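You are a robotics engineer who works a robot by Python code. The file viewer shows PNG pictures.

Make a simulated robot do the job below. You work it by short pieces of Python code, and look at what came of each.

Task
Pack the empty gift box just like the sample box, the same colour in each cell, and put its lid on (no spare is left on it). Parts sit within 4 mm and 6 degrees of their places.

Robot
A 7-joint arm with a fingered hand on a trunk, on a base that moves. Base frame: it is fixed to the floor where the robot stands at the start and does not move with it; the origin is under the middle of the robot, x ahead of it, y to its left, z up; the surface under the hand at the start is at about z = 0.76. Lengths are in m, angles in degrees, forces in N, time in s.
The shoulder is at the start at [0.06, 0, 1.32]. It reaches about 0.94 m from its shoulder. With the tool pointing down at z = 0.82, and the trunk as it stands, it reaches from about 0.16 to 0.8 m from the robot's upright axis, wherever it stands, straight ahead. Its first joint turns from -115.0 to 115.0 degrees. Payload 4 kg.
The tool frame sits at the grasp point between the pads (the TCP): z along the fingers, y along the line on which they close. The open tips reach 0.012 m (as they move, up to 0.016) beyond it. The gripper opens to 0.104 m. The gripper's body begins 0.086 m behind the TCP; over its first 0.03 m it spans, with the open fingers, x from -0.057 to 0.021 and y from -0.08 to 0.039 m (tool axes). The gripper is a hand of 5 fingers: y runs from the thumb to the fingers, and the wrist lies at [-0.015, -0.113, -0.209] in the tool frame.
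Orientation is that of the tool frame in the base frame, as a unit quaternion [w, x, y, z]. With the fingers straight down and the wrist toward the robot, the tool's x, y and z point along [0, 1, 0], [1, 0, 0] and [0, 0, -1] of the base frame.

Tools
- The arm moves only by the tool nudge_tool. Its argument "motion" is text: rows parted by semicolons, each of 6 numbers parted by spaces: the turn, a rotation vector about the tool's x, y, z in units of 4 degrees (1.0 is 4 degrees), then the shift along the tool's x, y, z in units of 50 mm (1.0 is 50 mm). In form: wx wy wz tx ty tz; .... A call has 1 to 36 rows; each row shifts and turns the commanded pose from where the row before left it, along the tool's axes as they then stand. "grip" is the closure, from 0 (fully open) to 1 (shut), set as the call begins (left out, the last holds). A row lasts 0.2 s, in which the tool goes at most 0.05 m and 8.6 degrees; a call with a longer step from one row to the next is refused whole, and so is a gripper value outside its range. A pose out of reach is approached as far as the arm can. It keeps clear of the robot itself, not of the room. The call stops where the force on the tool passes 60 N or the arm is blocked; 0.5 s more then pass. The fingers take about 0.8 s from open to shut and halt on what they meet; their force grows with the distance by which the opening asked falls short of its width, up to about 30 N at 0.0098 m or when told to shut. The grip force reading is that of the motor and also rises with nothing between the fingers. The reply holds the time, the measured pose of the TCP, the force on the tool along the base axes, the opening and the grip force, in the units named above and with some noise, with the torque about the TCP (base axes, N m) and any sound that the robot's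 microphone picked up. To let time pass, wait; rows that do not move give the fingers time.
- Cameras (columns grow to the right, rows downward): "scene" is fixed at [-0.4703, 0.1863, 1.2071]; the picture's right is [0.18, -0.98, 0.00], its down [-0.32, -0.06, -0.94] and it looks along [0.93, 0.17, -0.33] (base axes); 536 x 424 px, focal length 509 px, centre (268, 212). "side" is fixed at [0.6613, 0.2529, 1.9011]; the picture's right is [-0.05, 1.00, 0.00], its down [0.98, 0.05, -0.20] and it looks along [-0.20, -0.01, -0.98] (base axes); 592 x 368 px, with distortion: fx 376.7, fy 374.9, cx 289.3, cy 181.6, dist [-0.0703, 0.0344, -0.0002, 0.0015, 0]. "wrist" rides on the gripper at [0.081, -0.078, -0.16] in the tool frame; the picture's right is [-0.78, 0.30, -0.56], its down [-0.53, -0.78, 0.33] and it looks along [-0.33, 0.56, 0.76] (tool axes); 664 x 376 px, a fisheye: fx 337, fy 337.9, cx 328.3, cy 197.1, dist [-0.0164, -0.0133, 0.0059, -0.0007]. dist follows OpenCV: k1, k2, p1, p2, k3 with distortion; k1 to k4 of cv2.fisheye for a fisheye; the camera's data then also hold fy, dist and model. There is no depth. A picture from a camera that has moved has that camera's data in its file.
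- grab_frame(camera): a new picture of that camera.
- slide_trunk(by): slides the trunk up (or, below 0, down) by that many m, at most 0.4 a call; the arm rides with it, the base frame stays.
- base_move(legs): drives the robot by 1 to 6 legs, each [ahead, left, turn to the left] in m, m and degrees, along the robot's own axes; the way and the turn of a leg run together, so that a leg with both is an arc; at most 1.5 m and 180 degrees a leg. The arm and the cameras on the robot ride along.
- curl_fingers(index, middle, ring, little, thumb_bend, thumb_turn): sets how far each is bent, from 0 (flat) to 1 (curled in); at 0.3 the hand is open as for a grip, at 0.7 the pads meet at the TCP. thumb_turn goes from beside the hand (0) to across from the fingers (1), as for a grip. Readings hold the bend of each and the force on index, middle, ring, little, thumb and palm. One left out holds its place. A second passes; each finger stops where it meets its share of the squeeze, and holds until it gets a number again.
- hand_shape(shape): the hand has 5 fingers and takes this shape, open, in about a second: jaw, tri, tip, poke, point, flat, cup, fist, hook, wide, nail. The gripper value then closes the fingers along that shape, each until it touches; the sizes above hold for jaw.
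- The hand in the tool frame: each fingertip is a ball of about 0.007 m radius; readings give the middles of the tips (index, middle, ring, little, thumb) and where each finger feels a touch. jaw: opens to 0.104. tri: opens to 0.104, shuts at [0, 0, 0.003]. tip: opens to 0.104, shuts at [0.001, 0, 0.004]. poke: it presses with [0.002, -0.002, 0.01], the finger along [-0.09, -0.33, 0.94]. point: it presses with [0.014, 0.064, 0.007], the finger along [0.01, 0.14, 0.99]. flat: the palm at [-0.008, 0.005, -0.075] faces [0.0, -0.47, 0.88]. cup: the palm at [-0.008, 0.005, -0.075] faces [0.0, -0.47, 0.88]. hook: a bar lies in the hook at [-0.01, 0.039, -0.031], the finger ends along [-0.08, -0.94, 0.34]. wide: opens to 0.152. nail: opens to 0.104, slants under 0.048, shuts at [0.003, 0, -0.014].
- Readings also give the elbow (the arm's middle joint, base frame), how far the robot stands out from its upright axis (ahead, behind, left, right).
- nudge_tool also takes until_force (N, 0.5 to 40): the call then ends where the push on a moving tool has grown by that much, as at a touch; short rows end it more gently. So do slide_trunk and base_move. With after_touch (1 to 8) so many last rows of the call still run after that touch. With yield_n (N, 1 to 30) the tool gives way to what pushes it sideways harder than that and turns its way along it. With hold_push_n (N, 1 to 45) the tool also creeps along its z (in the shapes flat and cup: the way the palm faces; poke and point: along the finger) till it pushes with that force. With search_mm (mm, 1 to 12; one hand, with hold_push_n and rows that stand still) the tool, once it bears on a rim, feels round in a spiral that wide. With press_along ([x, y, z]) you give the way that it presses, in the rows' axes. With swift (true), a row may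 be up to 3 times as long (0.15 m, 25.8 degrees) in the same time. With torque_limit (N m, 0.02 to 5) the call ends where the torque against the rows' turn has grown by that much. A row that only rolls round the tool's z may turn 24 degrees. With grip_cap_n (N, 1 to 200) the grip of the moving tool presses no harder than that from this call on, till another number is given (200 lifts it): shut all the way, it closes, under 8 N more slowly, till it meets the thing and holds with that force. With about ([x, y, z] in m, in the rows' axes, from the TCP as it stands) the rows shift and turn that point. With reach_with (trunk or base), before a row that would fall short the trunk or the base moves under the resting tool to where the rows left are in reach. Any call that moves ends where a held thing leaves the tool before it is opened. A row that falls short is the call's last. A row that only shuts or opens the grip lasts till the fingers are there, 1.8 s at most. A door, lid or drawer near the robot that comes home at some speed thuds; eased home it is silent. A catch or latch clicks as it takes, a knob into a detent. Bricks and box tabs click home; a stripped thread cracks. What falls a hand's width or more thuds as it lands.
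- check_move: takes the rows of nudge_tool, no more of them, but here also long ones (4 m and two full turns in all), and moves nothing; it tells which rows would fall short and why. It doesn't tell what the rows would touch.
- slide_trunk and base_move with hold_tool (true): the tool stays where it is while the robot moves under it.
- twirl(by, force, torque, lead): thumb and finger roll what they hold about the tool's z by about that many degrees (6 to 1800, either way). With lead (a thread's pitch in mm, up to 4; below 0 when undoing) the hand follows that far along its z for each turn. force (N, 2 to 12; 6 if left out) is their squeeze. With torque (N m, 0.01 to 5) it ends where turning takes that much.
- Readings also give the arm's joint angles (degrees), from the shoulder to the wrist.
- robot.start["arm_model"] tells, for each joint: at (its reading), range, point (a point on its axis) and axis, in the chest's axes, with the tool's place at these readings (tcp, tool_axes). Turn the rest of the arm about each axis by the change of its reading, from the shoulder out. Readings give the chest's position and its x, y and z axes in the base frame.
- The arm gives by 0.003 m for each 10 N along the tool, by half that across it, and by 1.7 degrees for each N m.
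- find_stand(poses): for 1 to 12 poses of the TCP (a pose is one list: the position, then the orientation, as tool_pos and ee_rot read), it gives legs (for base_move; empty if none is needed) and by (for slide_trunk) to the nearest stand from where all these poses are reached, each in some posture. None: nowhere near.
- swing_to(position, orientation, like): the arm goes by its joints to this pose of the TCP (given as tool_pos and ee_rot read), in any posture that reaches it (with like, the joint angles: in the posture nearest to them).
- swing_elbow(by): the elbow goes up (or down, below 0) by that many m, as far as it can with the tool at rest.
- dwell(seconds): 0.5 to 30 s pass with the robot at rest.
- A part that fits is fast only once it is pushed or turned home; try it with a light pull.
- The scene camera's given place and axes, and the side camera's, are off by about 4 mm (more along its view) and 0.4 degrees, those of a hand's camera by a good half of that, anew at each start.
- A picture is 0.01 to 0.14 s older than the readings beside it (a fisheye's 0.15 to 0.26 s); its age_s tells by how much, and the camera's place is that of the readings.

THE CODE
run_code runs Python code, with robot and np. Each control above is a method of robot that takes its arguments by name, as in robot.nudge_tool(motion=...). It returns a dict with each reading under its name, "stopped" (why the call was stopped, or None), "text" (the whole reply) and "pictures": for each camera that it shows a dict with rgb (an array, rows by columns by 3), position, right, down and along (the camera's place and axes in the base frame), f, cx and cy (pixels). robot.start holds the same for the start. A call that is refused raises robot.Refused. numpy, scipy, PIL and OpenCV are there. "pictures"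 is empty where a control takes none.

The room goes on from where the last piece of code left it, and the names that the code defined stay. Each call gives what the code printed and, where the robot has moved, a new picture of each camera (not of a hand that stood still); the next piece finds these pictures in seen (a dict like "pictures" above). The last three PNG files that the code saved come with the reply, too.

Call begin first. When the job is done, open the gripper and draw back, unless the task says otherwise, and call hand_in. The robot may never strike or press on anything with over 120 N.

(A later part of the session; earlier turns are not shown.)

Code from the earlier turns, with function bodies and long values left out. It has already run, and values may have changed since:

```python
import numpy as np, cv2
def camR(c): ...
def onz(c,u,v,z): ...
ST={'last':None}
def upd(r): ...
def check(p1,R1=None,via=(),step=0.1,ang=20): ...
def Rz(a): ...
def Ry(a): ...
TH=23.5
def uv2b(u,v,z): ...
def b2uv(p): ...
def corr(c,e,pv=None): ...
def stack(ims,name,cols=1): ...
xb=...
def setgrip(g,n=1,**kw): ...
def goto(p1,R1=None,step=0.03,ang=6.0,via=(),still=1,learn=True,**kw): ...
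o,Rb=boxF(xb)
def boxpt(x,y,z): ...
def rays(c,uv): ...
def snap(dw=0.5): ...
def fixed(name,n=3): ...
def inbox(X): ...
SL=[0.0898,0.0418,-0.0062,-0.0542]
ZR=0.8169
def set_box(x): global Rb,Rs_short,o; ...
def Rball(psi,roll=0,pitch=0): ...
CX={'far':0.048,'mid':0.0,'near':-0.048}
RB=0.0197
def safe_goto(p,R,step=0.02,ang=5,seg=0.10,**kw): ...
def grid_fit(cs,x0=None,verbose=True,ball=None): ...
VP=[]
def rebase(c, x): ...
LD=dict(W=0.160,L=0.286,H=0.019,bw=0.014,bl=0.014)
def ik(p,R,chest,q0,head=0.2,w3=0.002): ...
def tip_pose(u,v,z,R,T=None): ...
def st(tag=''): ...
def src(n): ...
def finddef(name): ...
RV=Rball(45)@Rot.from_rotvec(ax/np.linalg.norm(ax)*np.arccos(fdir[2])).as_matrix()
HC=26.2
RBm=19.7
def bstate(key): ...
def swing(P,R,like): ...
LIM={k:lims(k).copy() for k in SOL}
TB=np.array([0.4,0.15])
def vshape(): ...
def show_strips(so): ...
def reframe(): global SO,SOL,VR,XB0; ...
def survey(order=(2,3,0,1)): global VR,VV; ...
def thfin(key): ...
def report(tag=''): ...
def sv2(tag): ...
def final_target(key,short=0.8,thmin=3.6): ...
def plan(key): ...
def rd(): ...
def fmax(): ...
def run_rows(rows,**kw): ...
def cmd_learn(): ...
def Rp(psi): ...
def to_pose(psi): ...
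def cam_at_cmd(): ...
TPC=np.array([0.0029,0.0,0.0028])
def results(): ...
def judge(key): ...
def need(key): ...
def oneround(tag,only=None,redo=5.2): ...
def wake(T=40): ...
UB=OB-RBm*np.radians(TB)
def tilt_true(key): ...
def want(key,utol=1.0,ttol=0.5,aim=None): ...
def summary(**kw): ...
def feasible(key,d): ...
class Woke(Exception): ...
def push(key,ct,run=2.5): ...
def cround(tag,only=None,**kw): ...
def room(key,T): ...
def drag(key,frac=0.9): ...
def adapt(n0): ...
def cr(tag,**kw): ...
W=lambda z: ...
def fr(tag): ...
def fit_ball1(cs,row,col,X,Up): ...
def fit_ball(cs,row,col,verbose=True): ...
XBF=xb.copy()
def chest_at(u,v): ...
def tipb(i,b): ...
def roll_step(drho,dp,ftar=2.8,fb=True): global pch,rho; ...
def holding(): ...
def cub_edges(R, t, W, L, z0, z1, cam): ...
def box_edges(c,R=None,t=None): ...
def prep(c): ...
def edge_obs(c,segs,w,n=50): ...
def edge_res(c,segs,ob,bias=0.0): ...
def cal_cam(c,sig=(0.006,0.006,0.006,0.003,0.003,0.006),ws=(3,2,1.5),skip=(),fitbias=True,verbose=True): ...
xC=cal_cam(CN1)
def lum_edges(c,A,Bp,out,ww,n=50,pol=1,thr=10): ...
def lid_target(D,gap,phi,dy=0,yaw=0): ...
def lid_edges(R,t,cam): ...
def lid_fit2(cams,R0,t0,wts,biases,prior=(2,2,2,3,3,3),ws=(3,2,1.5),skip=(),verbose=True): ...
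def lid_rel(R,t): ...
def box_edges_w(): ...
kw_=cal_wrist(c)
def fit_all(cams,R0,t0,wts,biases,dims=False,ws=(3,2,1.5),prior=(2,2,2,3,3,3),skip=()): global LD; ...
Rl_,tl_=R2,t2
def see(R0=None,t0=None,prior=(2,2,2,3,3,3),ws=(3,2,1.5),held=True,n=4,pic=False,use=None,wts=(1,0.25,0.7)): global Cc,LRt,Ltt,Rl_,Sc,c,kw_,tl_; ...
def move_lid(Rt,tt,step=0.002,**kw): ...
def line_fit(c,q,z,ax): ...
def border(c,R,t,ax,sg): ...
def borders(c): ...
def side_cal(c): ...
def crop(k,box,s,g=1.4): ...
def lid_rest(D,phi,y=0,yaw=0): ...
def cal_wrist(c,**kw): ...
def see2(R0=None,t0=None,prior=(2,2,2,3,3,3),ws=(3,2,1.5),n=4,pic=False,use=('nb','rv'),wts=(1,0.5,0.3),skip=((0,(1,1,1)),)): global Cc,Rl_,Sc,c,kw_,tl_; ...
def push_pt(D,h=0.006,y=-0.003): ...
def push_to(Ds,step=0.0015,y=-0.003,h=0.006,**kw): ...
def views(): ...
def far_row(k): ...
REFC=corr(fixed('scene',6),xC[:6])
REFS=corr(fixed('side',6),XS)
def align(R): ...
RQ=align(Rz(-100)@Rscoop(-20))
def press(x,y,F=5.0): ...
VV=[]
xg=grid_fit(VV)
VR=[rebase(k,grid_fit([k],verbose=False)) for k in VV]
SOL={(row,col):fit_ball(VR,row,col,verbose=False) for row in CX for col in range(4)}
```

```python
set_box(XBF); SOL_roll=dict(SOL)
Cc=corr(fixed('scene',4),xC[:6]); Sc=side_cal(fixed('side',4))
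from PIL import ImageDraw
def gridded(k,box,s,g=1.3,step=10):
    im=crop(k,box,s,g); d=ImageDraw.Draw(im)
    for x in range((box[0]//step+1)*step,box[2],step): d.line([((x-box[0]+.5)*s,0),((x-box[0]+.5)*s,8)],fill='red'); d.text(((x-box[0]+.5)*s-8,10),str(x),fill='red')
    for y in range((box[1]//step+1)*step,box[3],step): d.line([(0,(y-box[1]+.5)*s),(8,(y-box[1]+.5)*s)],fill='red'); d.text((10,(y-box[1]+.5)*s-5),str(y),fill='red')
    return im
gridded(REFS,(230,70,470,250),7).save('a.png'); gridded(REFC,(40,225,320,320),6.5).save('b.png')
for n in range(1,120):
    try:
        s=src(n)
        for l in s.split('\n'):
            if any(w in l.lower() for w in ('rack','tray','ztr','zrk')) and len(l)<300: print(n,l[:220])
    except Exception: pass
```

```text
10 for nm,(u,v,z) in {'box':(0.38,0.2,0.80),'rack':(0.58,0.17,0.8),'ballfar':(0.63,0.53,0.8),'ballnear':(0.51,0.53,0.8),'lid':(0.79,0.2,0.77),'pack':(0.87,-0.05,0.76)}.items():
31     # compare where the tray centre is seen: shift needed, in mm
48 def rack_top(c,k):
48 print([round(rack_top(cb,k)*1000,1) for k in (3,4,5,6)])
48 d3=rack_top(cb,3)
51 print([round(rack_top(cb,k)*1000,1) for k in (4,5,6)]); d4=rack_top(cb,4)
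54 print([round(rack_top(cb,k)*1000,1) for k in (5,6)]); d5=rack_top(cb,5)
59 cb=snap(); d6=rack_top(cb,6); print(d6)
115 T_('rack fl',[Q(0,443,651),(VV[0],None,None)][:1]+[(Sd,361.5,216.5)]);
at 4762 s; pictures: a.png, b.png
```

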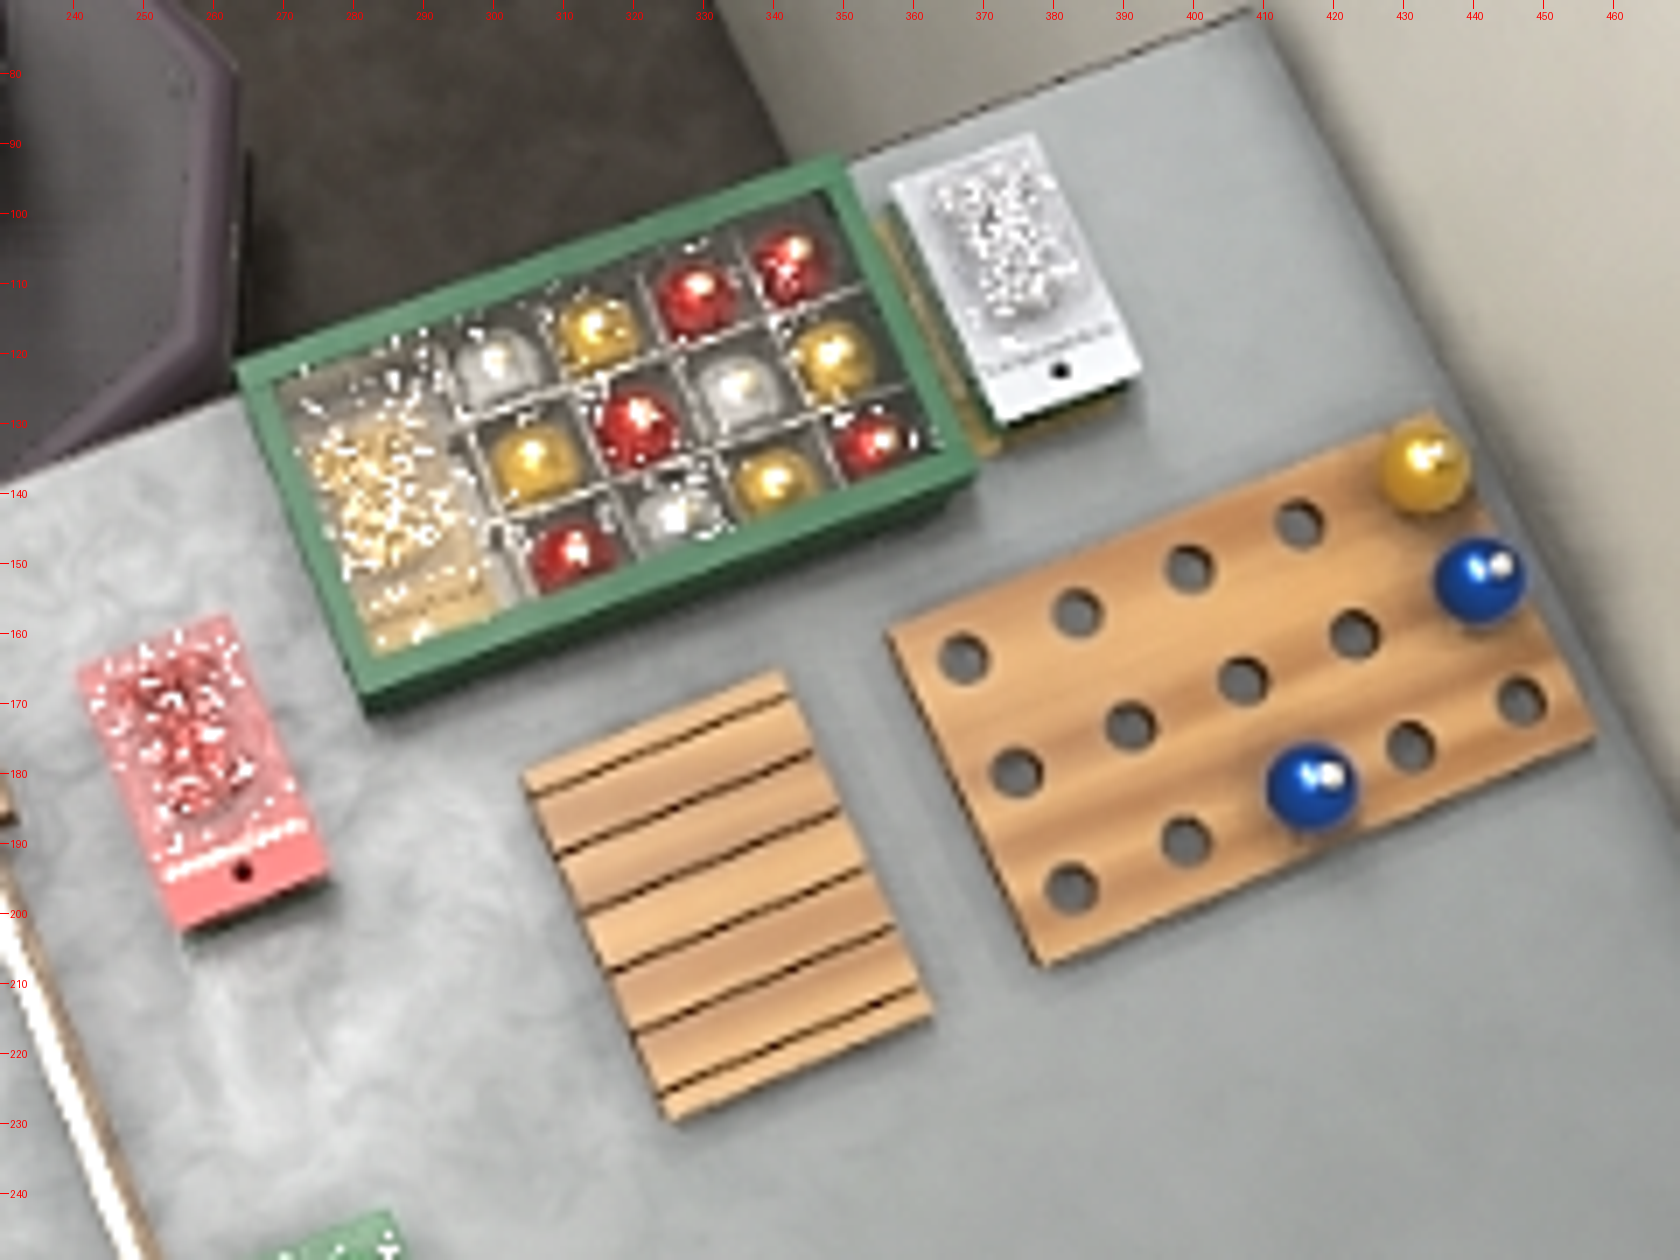

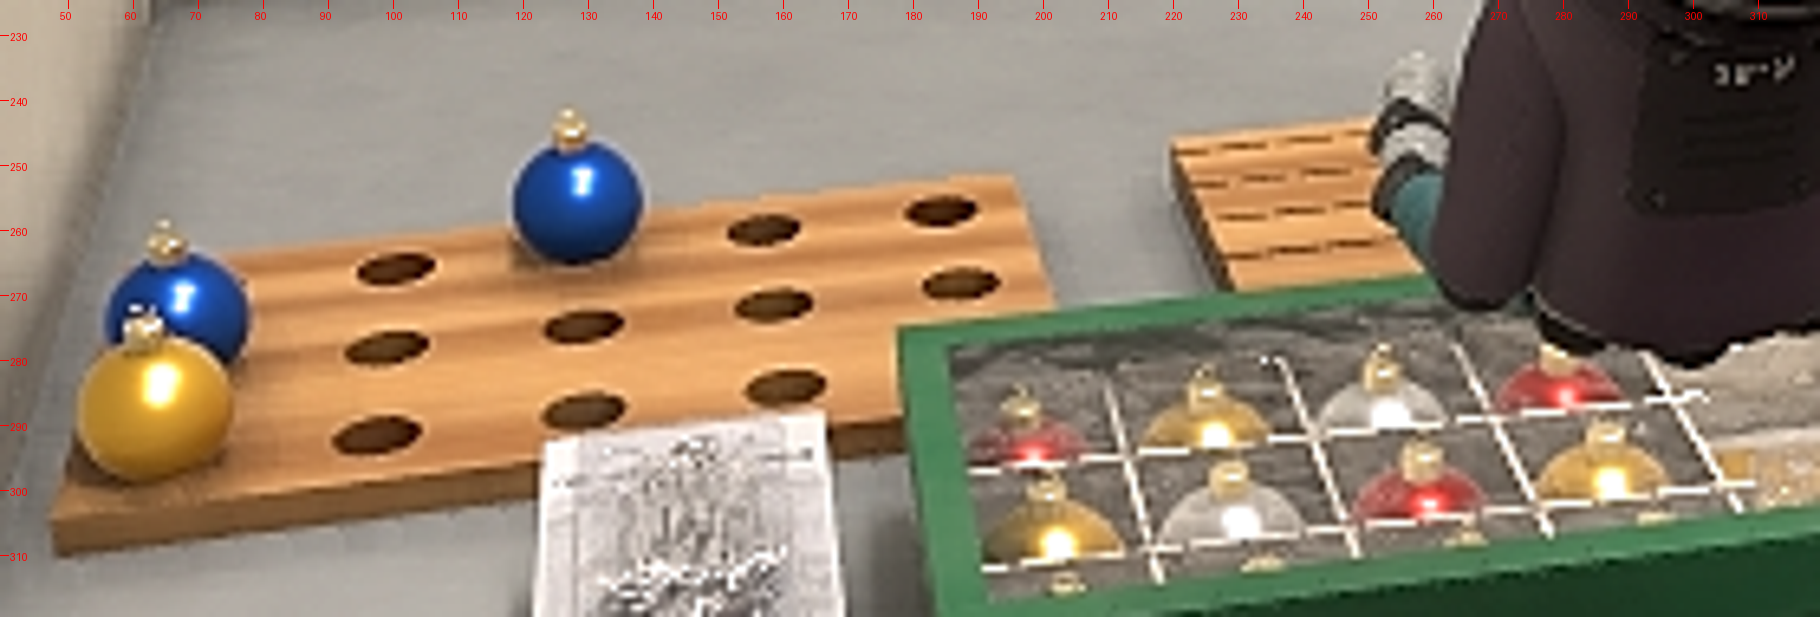

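```python
S_=side_cal(fixed('side',2)); C_=REFC
sp=lambda x,y:(230+x/7-.5,70+y/7-.5); cp=lambda x,y:(40+x/6.5-.5,225+y/6.5-.5)
def tri2(obs):
    A=np.zeros((3,3)); b=np.zeros(3)
    for k,q in obs:
        d=(rays(k,np.array([q]))@camR(k))[0]; d=d/np.linalg.norm(d); M=np.eye(3)-np.outer(d,d); A+=M; b+=M@k['position']
    return np.linalg.solve(A,b)
for nm,s,c_ in (('tray far right',(1044,965),(1013,175)),('rack far left',(936,1015),(1171,138)),('hole',(1072,888),(940,210)),('hole',(1017,772),(961,283)),('hole',(1078,612),(786,387)),('lid far left',(978,462),(897,327))):
    print(nm,(b2uv(tri2([(S_,sp(*s)),(C_,cp(*c_))]))*1000).round(1))
for nm,s,z in [('rack nl',(781,669),.7765),('rack nr',(522,776),.7765),('rack fr',(672,1121),.7765),('tray nr',(888,635),.7725),('blue',(1312,786),.787),('red nl',(228,616),.812),('red fl',(330,872),.80)]+[('slot',q,.7765) for q in ((530,797),(556,857),(583,915),(610,973),(635,1033),(660,1096),(788,691),(813,749),(840,809),(866,870))]:
    print(nm,(b2uv(onz(S_,*sp(*s),z))*1000).round(1))
print(finddef('rack_top')); print(finddef('push_to')); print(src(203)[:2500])
```

```text
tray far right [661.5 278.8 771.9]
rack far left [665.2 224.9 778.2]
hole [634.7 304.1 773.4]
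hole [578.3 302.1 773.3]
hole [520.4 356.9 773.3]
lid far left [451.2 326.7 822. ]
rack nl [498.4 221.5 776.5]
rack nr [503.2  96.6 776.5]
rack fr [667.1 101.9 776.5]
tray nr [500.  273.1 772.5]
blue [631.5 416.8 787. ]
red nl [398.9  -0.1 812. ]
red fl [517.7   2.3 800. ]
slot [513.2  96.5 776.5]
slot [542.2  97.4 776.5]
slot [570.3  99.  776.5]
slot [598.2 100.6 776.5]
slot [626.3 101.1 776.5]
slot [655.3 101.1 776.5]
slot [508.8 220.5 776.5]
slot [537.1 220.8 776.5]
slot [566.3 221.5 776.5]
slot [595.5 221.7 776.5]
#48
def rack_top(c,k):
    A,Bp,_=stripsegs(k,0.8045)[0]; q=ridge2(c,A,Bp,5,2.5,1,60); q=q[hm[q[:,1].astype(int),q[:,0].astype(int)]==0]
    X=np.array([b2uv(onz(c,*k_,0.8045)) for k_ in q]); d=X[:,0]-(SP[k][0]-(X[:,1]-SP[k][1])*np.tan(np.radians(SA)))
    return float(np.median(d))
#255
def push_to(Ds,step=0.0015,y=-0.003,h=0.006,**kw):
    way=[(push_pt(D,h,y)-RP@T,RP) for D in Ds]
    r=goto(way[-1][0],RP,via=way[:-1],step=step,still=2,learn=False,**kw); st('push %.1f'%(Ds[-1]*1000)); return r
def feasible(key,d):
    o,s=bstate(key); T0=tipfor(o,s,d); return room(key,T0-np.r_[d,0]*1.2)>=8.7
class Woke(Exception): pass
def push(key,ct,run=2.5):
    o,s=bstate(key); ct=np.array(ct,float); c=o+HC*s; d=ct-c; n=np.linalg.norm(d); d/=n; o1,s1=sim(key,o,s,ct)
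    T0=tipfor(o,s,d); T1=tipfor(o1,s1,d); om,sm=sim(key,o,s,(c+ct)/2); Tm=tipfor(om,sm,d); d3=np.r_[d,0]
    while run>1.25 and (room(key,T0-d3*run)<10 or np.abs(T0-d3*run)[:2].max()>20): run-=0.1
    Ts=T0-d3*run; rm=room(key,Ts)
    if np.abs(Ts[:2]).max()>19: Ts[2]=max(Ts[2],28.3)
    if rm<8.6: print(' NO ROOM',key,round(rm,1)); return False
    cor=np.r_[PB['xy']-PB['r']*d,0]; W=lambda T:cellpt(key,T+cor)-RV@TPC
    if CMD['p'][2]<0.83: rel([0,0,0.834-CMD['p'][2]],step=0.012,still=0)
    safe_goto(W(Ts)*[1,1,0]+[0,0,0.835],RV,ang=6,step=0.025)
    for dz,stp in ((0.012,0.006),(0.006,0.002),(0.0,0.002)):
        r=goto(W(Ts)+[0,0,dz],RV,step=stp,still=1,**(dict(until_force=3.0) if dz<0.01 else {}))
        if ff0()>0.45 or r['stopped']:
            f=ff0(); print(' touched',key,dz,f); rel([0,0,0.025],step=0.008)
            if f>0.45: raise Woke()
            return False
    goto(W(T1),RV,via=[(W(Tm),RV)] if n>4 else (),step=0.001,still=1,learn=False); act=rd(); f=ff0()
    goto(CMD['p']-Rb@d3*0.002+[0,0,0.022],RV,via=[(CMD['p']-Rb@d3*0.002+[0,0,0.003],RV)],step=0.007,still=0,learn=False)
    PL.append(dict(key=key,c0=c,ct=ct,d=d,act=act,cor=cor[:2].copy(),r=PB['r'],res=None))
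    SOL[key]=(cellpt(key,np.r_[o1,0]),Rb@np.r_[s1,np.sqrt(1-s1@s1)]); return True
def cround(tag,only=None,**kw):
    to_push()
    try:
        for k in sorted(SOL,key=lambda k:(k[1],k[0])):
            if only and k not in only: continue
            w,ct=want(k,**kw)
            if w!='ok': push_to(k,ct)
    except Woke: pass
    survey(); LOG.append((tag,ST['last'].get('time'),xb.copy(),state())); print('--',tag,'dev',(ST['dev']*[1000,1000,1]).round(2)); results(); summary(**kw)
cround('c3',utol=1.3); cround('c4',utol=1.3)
at 4762 s; pictures: none, as the robot has not moved
```

```python
push_lid=push_to
TPT=np.array([0.014,0.063,0.000])
def RF(psi,pit): return Rball(psi,0,-pit)
q=np.array(ST['last']['joint angles'])
for b in ((-0.134,-0.118),(-0.08,-0.08),(-0.02,-0.04)):
    ch=uv2b(*b,1.25); print('base',b)
    for nm,X,R_ in (('lift',(0.29,0.182,0.795),RF(0,40)),('lift',(0.29,0.182,0.795),RF(25,40)),('push',(0.30,0.182,0.828),RF(25,5)),('push',(0.44,0.182,0.828),RF(25,5)),('far0',(0.44,0.31,0.812),RF(25,0)),('near3',(0.33,0.16,0.812),RF(25,0)),('pull',(0.615,0.182,0.79),RF(25,-25)),('pull',(0.46,0.182,0.81),RF(25,-25)),('pullQ',(0.615,0.182,0.79),RV)):
        out=[]
        for q0 in (np.array([-60,70,0,90,80,50,-80.]),np.array([-60,70,0,90,-20,-50,60.])):
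            qq,e=ik(tip_pose(*X,R_,TPT if nm!='pullQ' else TPC),R_,ch,q0,0.3,w3=0.05); out.append('%s %.0f'%(qq.round(0).astype(int),e))
        print('  ',nm,*out)
for n in ['tipfor','room','sim','cellpt','ff0','rd','results','fit_ball1']: print(finddef(n))
```

```text
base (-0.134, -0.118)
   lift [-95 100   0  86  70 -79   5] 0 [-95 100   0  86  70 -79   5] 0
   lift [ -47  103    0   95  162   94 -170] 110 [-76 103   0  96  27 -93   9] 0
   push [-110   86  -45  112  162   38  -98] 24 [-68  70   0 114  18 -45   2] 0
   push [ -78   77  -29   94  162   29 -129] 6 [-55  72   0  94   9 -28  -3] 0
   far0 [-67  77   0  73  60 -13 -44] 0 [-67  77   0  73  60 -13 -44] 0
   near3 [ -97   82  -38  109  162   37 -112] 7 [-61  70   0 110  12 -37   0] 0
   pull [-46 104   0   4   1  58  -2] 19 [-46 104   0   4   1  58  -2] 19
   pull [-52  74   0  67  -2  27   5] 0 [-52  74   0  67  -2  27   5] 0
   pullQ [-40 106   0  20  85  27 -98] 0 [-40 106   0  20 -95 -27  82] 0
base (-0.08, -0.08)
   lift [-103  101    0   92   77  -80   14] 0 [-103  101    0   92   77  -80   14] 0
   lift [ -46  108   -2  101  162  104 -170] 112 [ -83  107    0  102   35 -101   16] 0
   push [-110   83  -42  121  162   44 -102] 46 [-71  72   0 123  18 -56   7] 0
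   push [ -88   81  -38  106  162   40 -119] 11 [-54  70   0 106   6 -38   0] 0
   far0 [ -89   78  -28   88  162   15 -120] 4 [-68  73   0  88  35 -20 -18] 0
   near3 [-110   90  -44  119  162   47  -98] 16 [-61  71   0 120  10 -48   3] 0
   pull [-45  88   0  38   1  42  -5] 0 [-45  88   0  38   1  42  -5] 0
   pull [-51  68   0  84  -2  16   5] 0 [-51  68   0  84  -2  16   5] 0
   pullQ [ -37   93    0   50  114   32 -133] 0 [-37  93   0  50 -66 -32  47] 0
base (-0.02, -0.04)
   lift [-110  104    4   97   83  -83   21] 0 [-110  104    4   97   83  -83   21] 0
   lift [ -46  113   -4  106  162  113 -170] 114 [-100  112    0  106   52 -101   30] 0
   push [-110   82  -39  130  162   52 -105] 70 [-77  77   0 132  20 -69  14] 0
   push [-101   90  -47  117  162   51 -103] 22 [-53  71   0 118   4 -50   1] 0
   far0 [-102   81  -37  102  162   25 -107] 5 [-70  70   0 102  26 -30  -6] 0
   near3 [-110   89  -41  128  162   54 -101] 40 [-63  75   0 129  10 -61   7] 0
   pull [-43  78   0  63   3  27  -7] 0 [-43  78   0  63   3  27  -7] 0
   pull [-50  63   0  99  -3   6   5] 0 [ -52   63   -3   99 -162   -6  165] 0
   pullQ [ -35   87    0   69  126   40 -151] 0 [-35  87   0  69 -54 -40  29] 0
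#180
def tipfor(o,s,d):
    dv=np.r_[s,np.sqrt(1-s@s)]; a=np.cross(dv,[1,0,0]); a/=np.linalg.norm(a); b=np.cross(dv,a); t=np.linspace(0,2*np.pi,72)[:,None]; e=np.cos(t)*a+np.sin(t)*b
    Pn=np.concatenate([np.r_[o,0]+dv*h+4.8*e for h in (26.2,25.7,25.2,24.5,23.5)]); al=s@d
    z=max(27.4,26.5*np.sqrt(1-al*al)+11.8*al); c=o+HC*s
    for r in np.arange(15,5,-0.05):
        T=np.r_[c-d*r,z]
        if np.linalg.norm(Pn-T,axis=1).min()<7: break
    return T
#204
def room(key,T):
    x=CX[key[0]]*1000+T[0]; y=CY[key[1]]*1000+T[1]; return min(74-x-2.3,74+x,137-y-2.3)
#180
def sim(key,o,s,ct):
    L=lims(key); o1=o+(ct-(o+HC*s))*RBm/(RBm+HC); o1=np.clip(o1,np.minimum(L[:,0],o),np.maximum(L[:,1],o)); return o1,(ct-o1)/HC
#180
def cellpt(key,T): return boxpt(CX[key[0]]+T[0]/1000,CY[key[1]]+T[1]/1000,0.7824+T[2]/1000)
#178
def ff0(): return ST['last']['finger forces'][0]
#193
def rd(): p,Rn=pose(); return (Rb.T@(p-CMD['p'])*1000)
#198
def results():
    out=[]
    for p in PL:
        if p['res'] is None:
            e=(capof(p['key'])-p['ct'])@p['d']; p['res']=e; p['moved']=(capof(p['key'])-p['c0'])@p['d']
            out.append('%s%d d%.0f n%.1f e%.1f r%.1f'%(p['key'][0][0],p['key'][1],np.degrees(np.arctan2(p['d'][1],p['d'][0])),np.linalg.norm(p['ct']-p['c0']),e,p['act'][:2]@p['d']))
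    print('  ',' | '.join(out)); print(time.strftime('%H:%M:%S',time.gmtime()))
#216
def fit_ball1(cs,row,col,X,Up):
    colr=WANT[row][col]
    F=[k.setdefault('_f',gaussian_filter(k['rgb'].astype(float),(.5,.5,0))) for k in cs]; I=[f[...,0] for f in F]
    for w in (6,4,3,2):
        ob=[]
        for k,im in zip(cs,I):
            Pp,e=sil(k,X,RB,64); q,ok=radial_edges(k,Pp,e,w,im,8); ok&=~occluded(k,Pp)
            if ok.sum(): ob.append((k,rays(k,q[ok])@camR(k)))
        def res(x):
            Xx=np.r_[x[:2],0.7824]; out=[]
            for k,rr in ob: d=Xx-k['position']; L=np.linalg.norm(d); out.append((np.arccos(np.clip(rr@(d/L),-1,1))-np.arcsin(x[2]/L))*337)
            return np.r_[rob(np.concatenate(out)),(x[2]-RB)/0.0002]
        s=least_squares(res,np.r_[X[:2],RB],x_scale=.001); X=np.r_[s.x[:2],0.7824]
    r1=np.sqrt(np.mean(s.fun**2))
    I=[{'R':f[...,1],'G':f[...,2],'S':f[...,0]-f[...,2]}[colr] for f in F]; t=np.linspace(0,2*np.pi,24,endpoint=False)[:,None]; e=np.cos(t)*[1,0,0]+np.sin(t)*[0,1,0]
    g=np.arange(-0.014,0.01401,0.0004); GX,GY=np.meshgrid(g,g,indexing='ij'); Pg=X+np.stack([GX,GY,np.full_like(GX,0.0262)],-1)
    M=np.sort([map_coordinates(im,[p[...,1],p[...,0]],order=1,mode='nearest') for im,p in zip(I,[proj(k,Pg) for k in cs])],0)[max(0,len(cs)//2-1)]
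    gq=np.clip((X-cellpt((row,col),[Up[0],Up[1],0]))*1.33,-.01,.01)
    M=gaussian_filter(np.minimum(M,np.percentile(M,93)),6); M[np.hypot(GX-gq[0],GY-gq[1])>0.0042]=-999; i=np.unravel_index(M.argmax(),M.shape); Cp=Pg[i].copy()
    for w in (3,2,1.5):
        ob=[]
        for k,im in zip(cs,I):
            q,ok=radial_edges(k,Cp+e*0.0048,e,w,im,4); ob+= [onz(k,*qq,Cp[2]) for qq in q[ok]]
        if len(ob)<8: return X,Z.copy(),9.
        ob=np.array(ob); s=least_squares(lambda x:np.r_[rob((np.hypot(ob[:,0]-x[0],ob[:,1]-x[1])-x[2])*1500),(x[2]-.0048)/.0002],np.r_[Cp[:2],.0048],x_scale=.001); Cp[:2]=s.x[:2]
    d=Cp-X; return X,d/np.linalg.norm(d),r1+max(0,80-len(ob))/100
at 4762 s; pictures: none, as the robot has not moved
```

```python
safe_goto(uv2b(0.40,0.16,1.0),RQ,step=0.03)
upd(robot.hand_shape(shape='point')); r=setgrip(0.0,1) if False else upd(robot.dwell(seconds=0.6)); print(r['fingertips'],r['bend'])
TPT=np.array(r['fingertips'][0]); ch=np.array(r['chest position'])
R1=RF(25,5); P1=tip_pose(0.38,0.18,1.0,R1,TPT)
q,e=ik(P1,R1,ch,np.array([-55,60,10,110,10,-35,0.]),0.3,w3=0.05); print(q.round(0),e)
swing(P1,R1,q); r=ST['last']; print(r['joint angles'],b2uv(r['elbow']))
for pit in (40,33):
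    R2=RF(25,pit); print(pit,check(tip_pose(0.288,0.182,0.788,R2,TPT),R2,via=[(tip_pose(0.27,0.182,0.88,R2,TPT),R2),(tip_pose(0.27,0.182,0.788,R2,TPT),R2)],step=0.02,ang=6)[:600])
```

```text
[[0.0141, 0.0635, 0.0003], [-0.0107, -0.007, -0.0576], [-0.0248, -0.0091, -0.0631], [-0.0364, -0.011, -0.0653], [0.0179, 0.0313, -0.0274]] [0.28, 1.0, 1.0, 0.99, 0.99, 0.87]
[-51.  42.  10. 116.  30. -23. -26.] 9.715944766400558e-12
[-50.5, 41.7, 9.8, 116.6, 29.8, -23.1, -25.1] [ 0.1262 -0.0365  1.5176]
40 every row is in reach
fingertips at the last pose, as now bent (base frame): [[0.191, 0.282, 0.786], [0.149, 0.198, 0.786], [0.157, 0.184, 0.788], [0.163, 0.174, 0.791], [0.16, 0.253, 0.786]]
33 every row is in reach
fingertips at the last pose, as now bent (base frame): [[0.191, 0.282, 0.786], [0.149, 0.198, 0.797], [0.157, 0.185, 0.8], [0.164, 0.175, 0.803], [0.16, 0.253, 0.791]]
at 4769 s; pictures: scene, wrist, side
```

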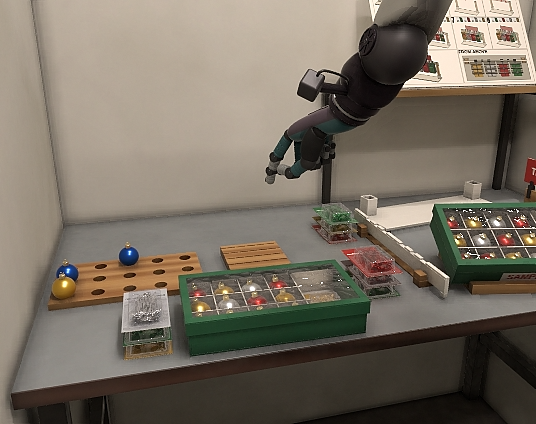

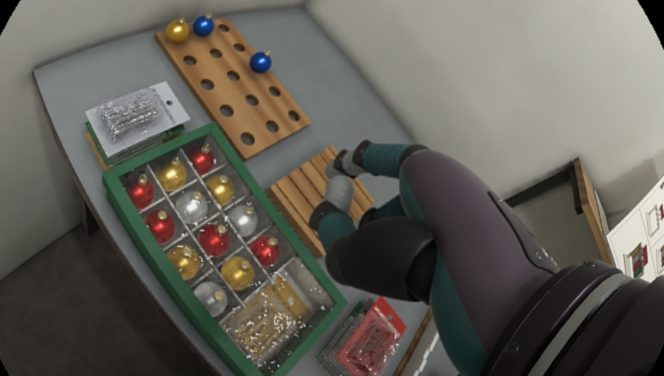

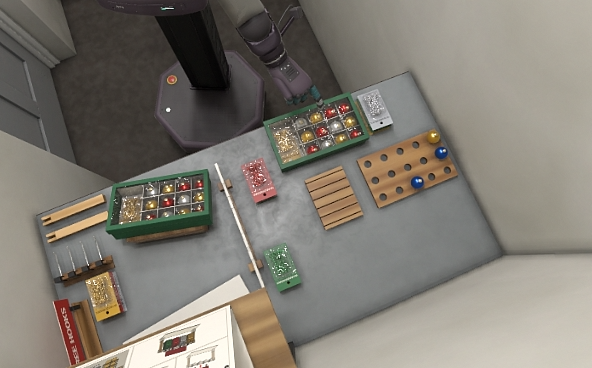

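```python
RL=RF(12,38); TP=lambda u,v,z,R_=None:tip_pose(u,v,z,RL if R_ is None else R_,TPT)
print(check(TP(0.289,0.1822,0.788),RL,via=[(TP(0.27,0.1822,0.88),RL),(TP(0.27,0.1822,0.788),RL)],step=0.02,ang=6)[:300])
safe_goto(TP(0.27,0.1822,0.88),RL,step=0.02,ang=4); st(); print(ST['last']['joint angles'])
safe_goto(TP(0.272,0.1822,0.7885),RL,step=0.008,until_force=3); st(); print(ST['last']['joint angles'])
goto(TP(0.283,0.1822,0.7885),RL,step=0.003); st()
see2(*lid_target(0,-0.019,0),ws=(3,2,1.5),wts=(1,0.7,0.0),skip=())
crop(Cc,(160,240,420,380),6).save('a.png'); stack([crop(Sc,(240,60,400,185),6.2),crop(kw_,(0,0,664,376),1.5,1.6)],'b.png',2)
```

```text
every row is in reach
fingertips at the last pose, as now bent (base frame): [[0.192, 0.282, 0.786], [0.132, 0.21, 0.789], [0.137, 0.195, 0.791], [0.141, 0.183, 0.794], [0.155, 0.261, 0.788]]
 index at [269.  182.8 880.5] F [-0.3 -0.3  0.2] ff [0.0, 0.0, 0.0, 0.0, 0.0, 0.0] bend [0.28, 1.0, 1.0, 1.0, 0.99, 0.87]  
[-71.0, 90.2, 16.0, 108.5, 38.2, -99.5, -1.6]
 index at [271.1 183.8 787. ] F [-0.1 -0.2  0.1] ff [0.0, 0.0, 0.1, 0.1, 0.1, 0.0] bend [0.28, 1.0, 1.0, 1.0, 0.99, 0.87]  
[-72.6, 104.1, 14.1, 92.1, 36.2, -96.5, -1.6]
 index at [281.8 182.7 789.7] F [-0.1 -0.3  0.2] ff [0.0, 0.0, 0.0, 0.1, 0.0, 0.0] bend [0.28, 1.0, 1.0, 1.0, 0.99, 0.87]  
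     01-1:21/-0.37 0-11:29/-0.10 111:50/0.01 211:8/-0.13 2-1-1:8/-0.20 w0-1:48/0.00
     011:23/0.66 0-1-1:32/0.10 211:6/0.34 w01:30/0.35 w1-1:21/-0.50
     011:24/-0.29 2-11:10/-0.57
  lid: D 0.5 gap -18.7  y far 0.2 near 0.2  roll 0.19 slope -0.21 yaw -0.02  near z -19.3
   dims [-0. -0. -0.]
at 4778 s; pictures: scene, wrist, side, a.png, b.png
```

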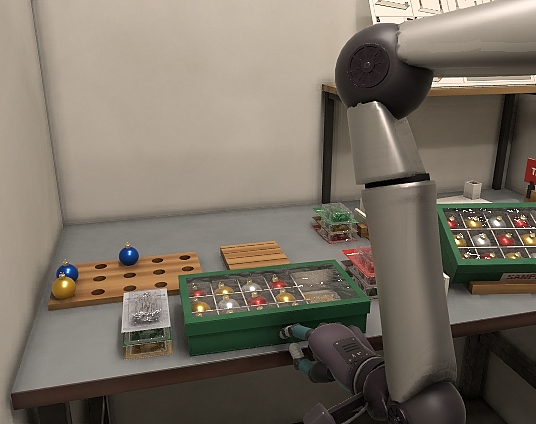

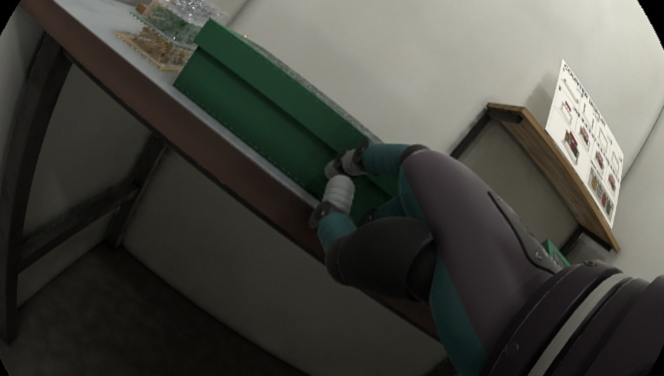

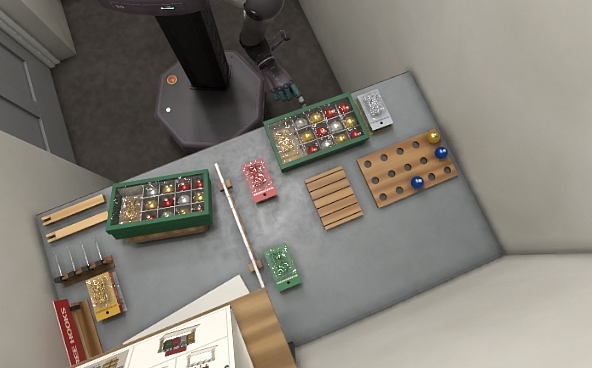

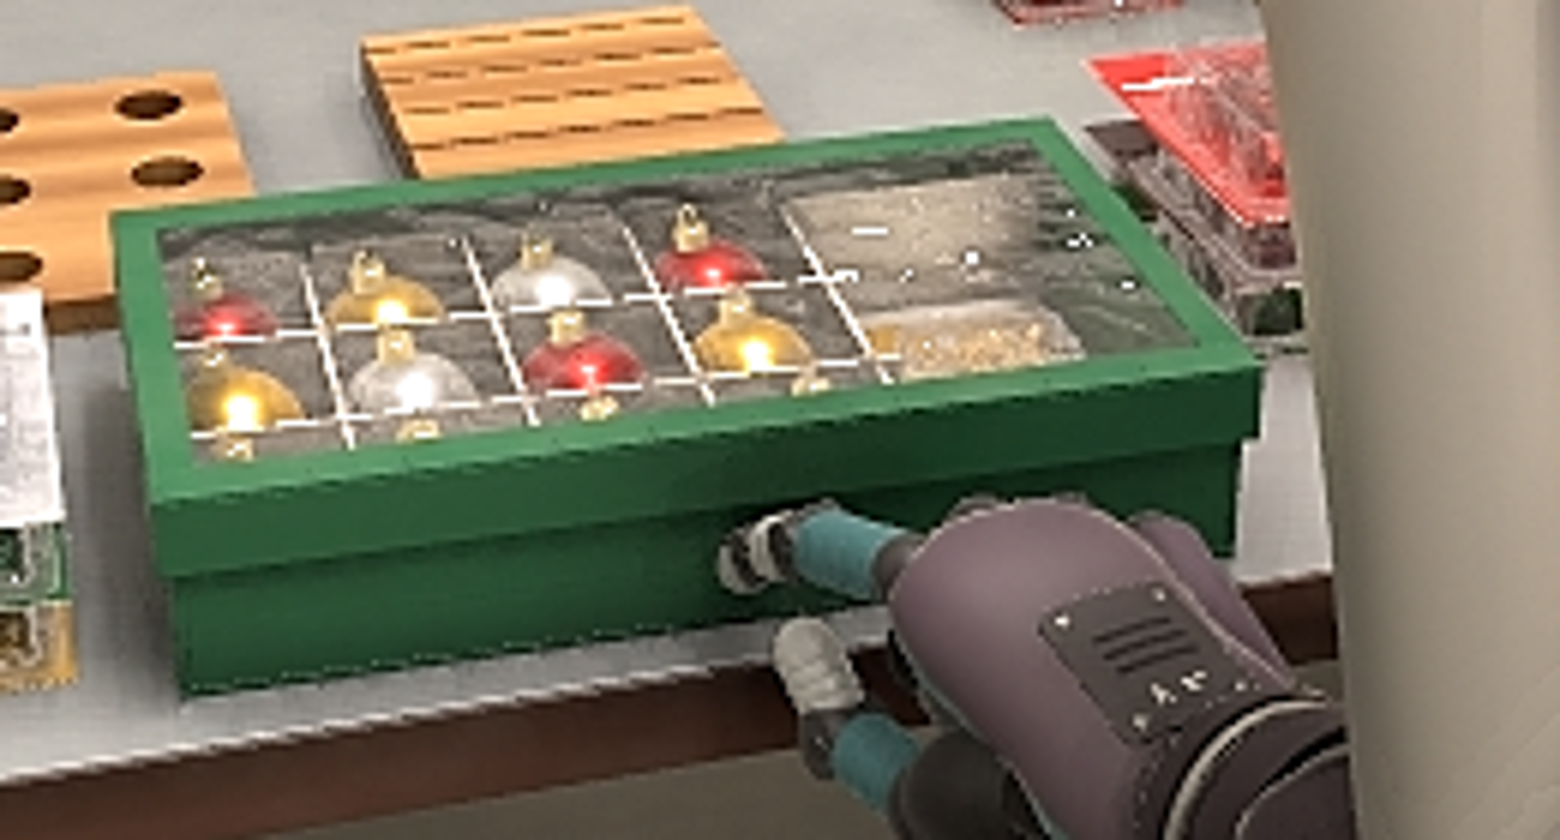

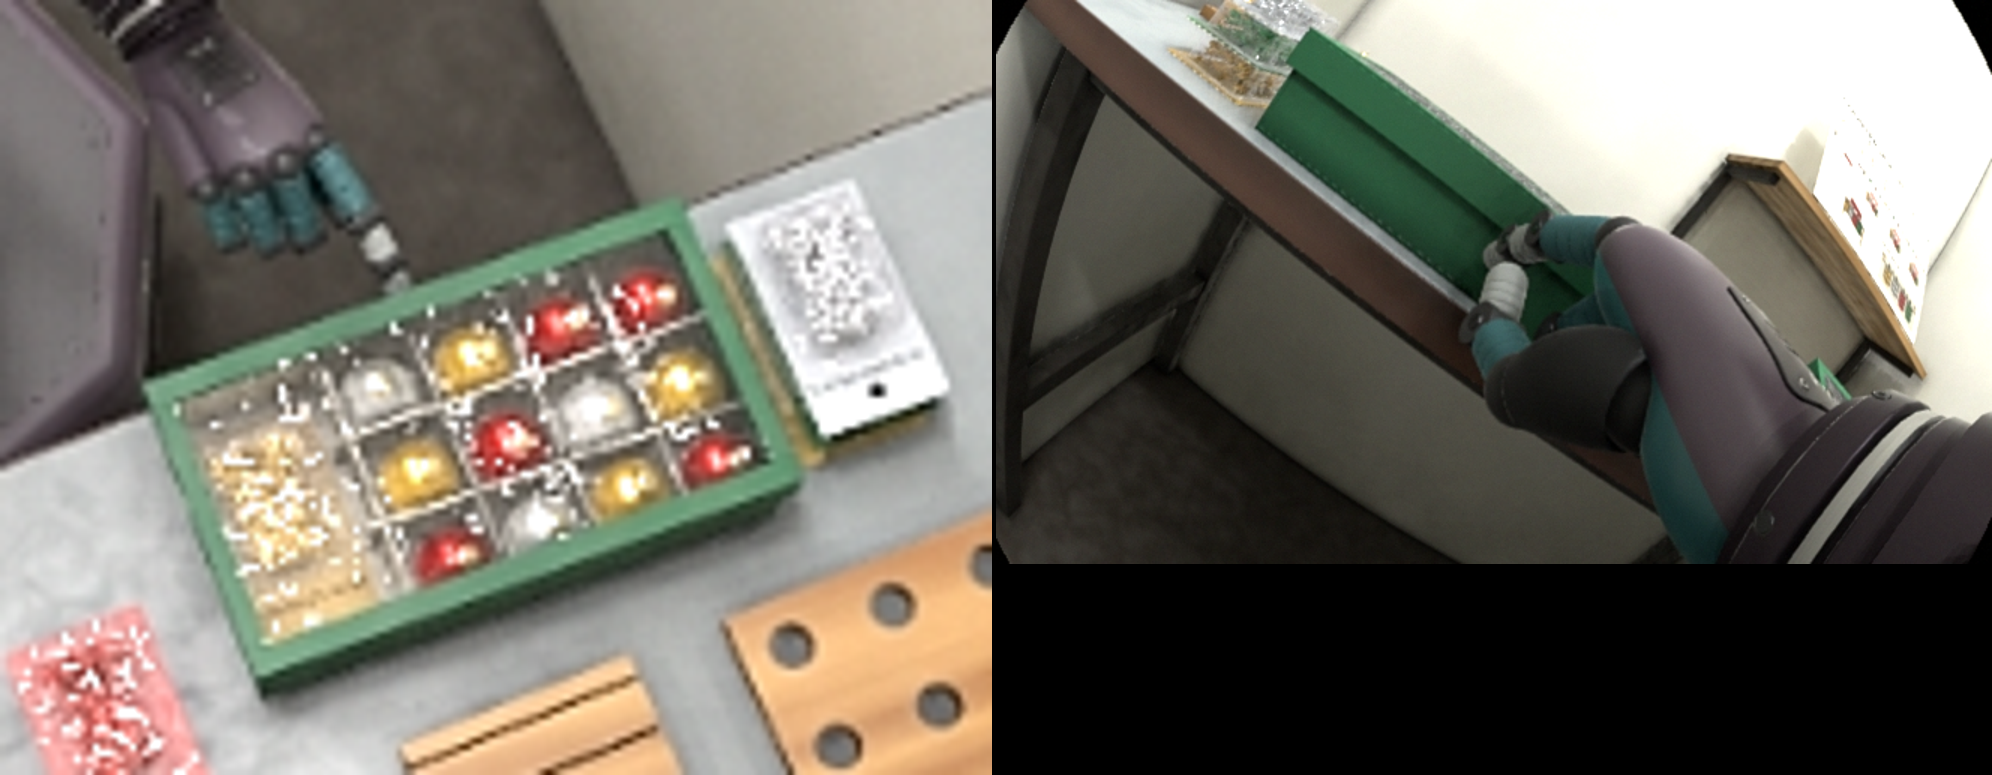

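```python
def lid_far(xn,zn,y=0,yaw=0,zf=0.7765):
    # near skirt's outer bottom edge at box x=xn, zn above the rim; plate on the far rim or far skirt on the rack
    a=0.077-xn; s=np.arctan2(zn,a)+np.arcsin(min(1,0.0191/np.hypot(a,zn))) if a>0.021 else 1
    s=min(s,np.arcsin((ZR+zn-zf)/LD['W'])); R=Rb@Rz(yaw)@Ry(np.degrees(s)); return R,boxpt(xn,y,ZR+zn)-R@np.array([-LD['W']/2,0,-LD['H']])
def look(R_,t_,**kw):
    see2(R_,t_,**dict(dict(ws=(4,2,1.5),wts=(1,0.7,0.0),skip=()),**kw)); Nb=inbox(tl_+Rl_@np.array([-LD['W']/2,0,-LD['H']])); print('   near skirt x %.1f'%(Nb[0]*1000))
    crop(Cc,(160,225,420,365),6).save('a.png'); stack([crop(Sc,(240,70,410,215),5.5),crop(kw_,(0,0,664,376),1.5,1.4)],'b.png',2)
goto(TP(0.2897,0.1822,0.7885),RL,step=0.001,learn=False,still=2); st()
for z in (0.795,0.800,0.805):
    r=goto(TP(0.2897,0.1822,z),RL,step=0.001,learn=False,still=2); st(z)
    if r['finger forces'][0]>1.5: break
look(*lid_far(-0.080,z+0.0046-ZR))
```

```text
index at [288.5 181.6 787.7] F [-0.2  0.1  0.1] ff [0.1, 0.0, 0.0, 0.0, 0.0, 0.0] bend [0.28, 1.0, 1.0, 1.0, 0.99, 0.87]  
0.795 index at [288.7 183.3 794.2] F [-0.3  0.3 -0.2] ff [0.1, 0.0, 0.0, 0.0, 0.0, 0.0] bend [0.28, 1.0, 1.0, 1.0, 0.99, 0.87]  
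0.8 index at [287.9 180.5 799.6] F [-0.3  0.  -0.1] ff [0.7, 0.0, 0.0, 0.0, 0.0, 0.1] bend [0.29, 1.0, 1.0, 1.0, 0.99, 0.87] touch: [[0.0098, 0.0696, 0.0039], -, -, -, -] 
0.805 index at [287.9 180.2 804.4] F [-0.9  0.5 -0.5] ff [0.6, 0.1, 0.0, 0.0, 0.1, 0.1] bend [0.29, 1.0, 1.0, 1.0, 0.99, 0.87] touch: [[0.0096, 0.0682, 0.0041], -, -, -, -] 
     01-1:21/-0.17 0-11:18/-0.06 111:49/0.01 211:8/-0.02 2-1-1:7/-0.22 w0-1:44/-0.02
     011:24/0.57 0-1-1:32/0.09 211:7/0.31 w01:29/0.18 w1-1:21/-0.39
     011:24/0.65 2-11:12/-0.88
  lid: D -1.7 gap -19.0  y far -0.7 near -0.5  roll 0.21 slope 2.00 yaw -0.09  near z -13.4
   dims [-0. -0. -0.]
   near skirt x -78.8
at 4785 s; pictures: scene, wrist, side, a.png, b.png
```

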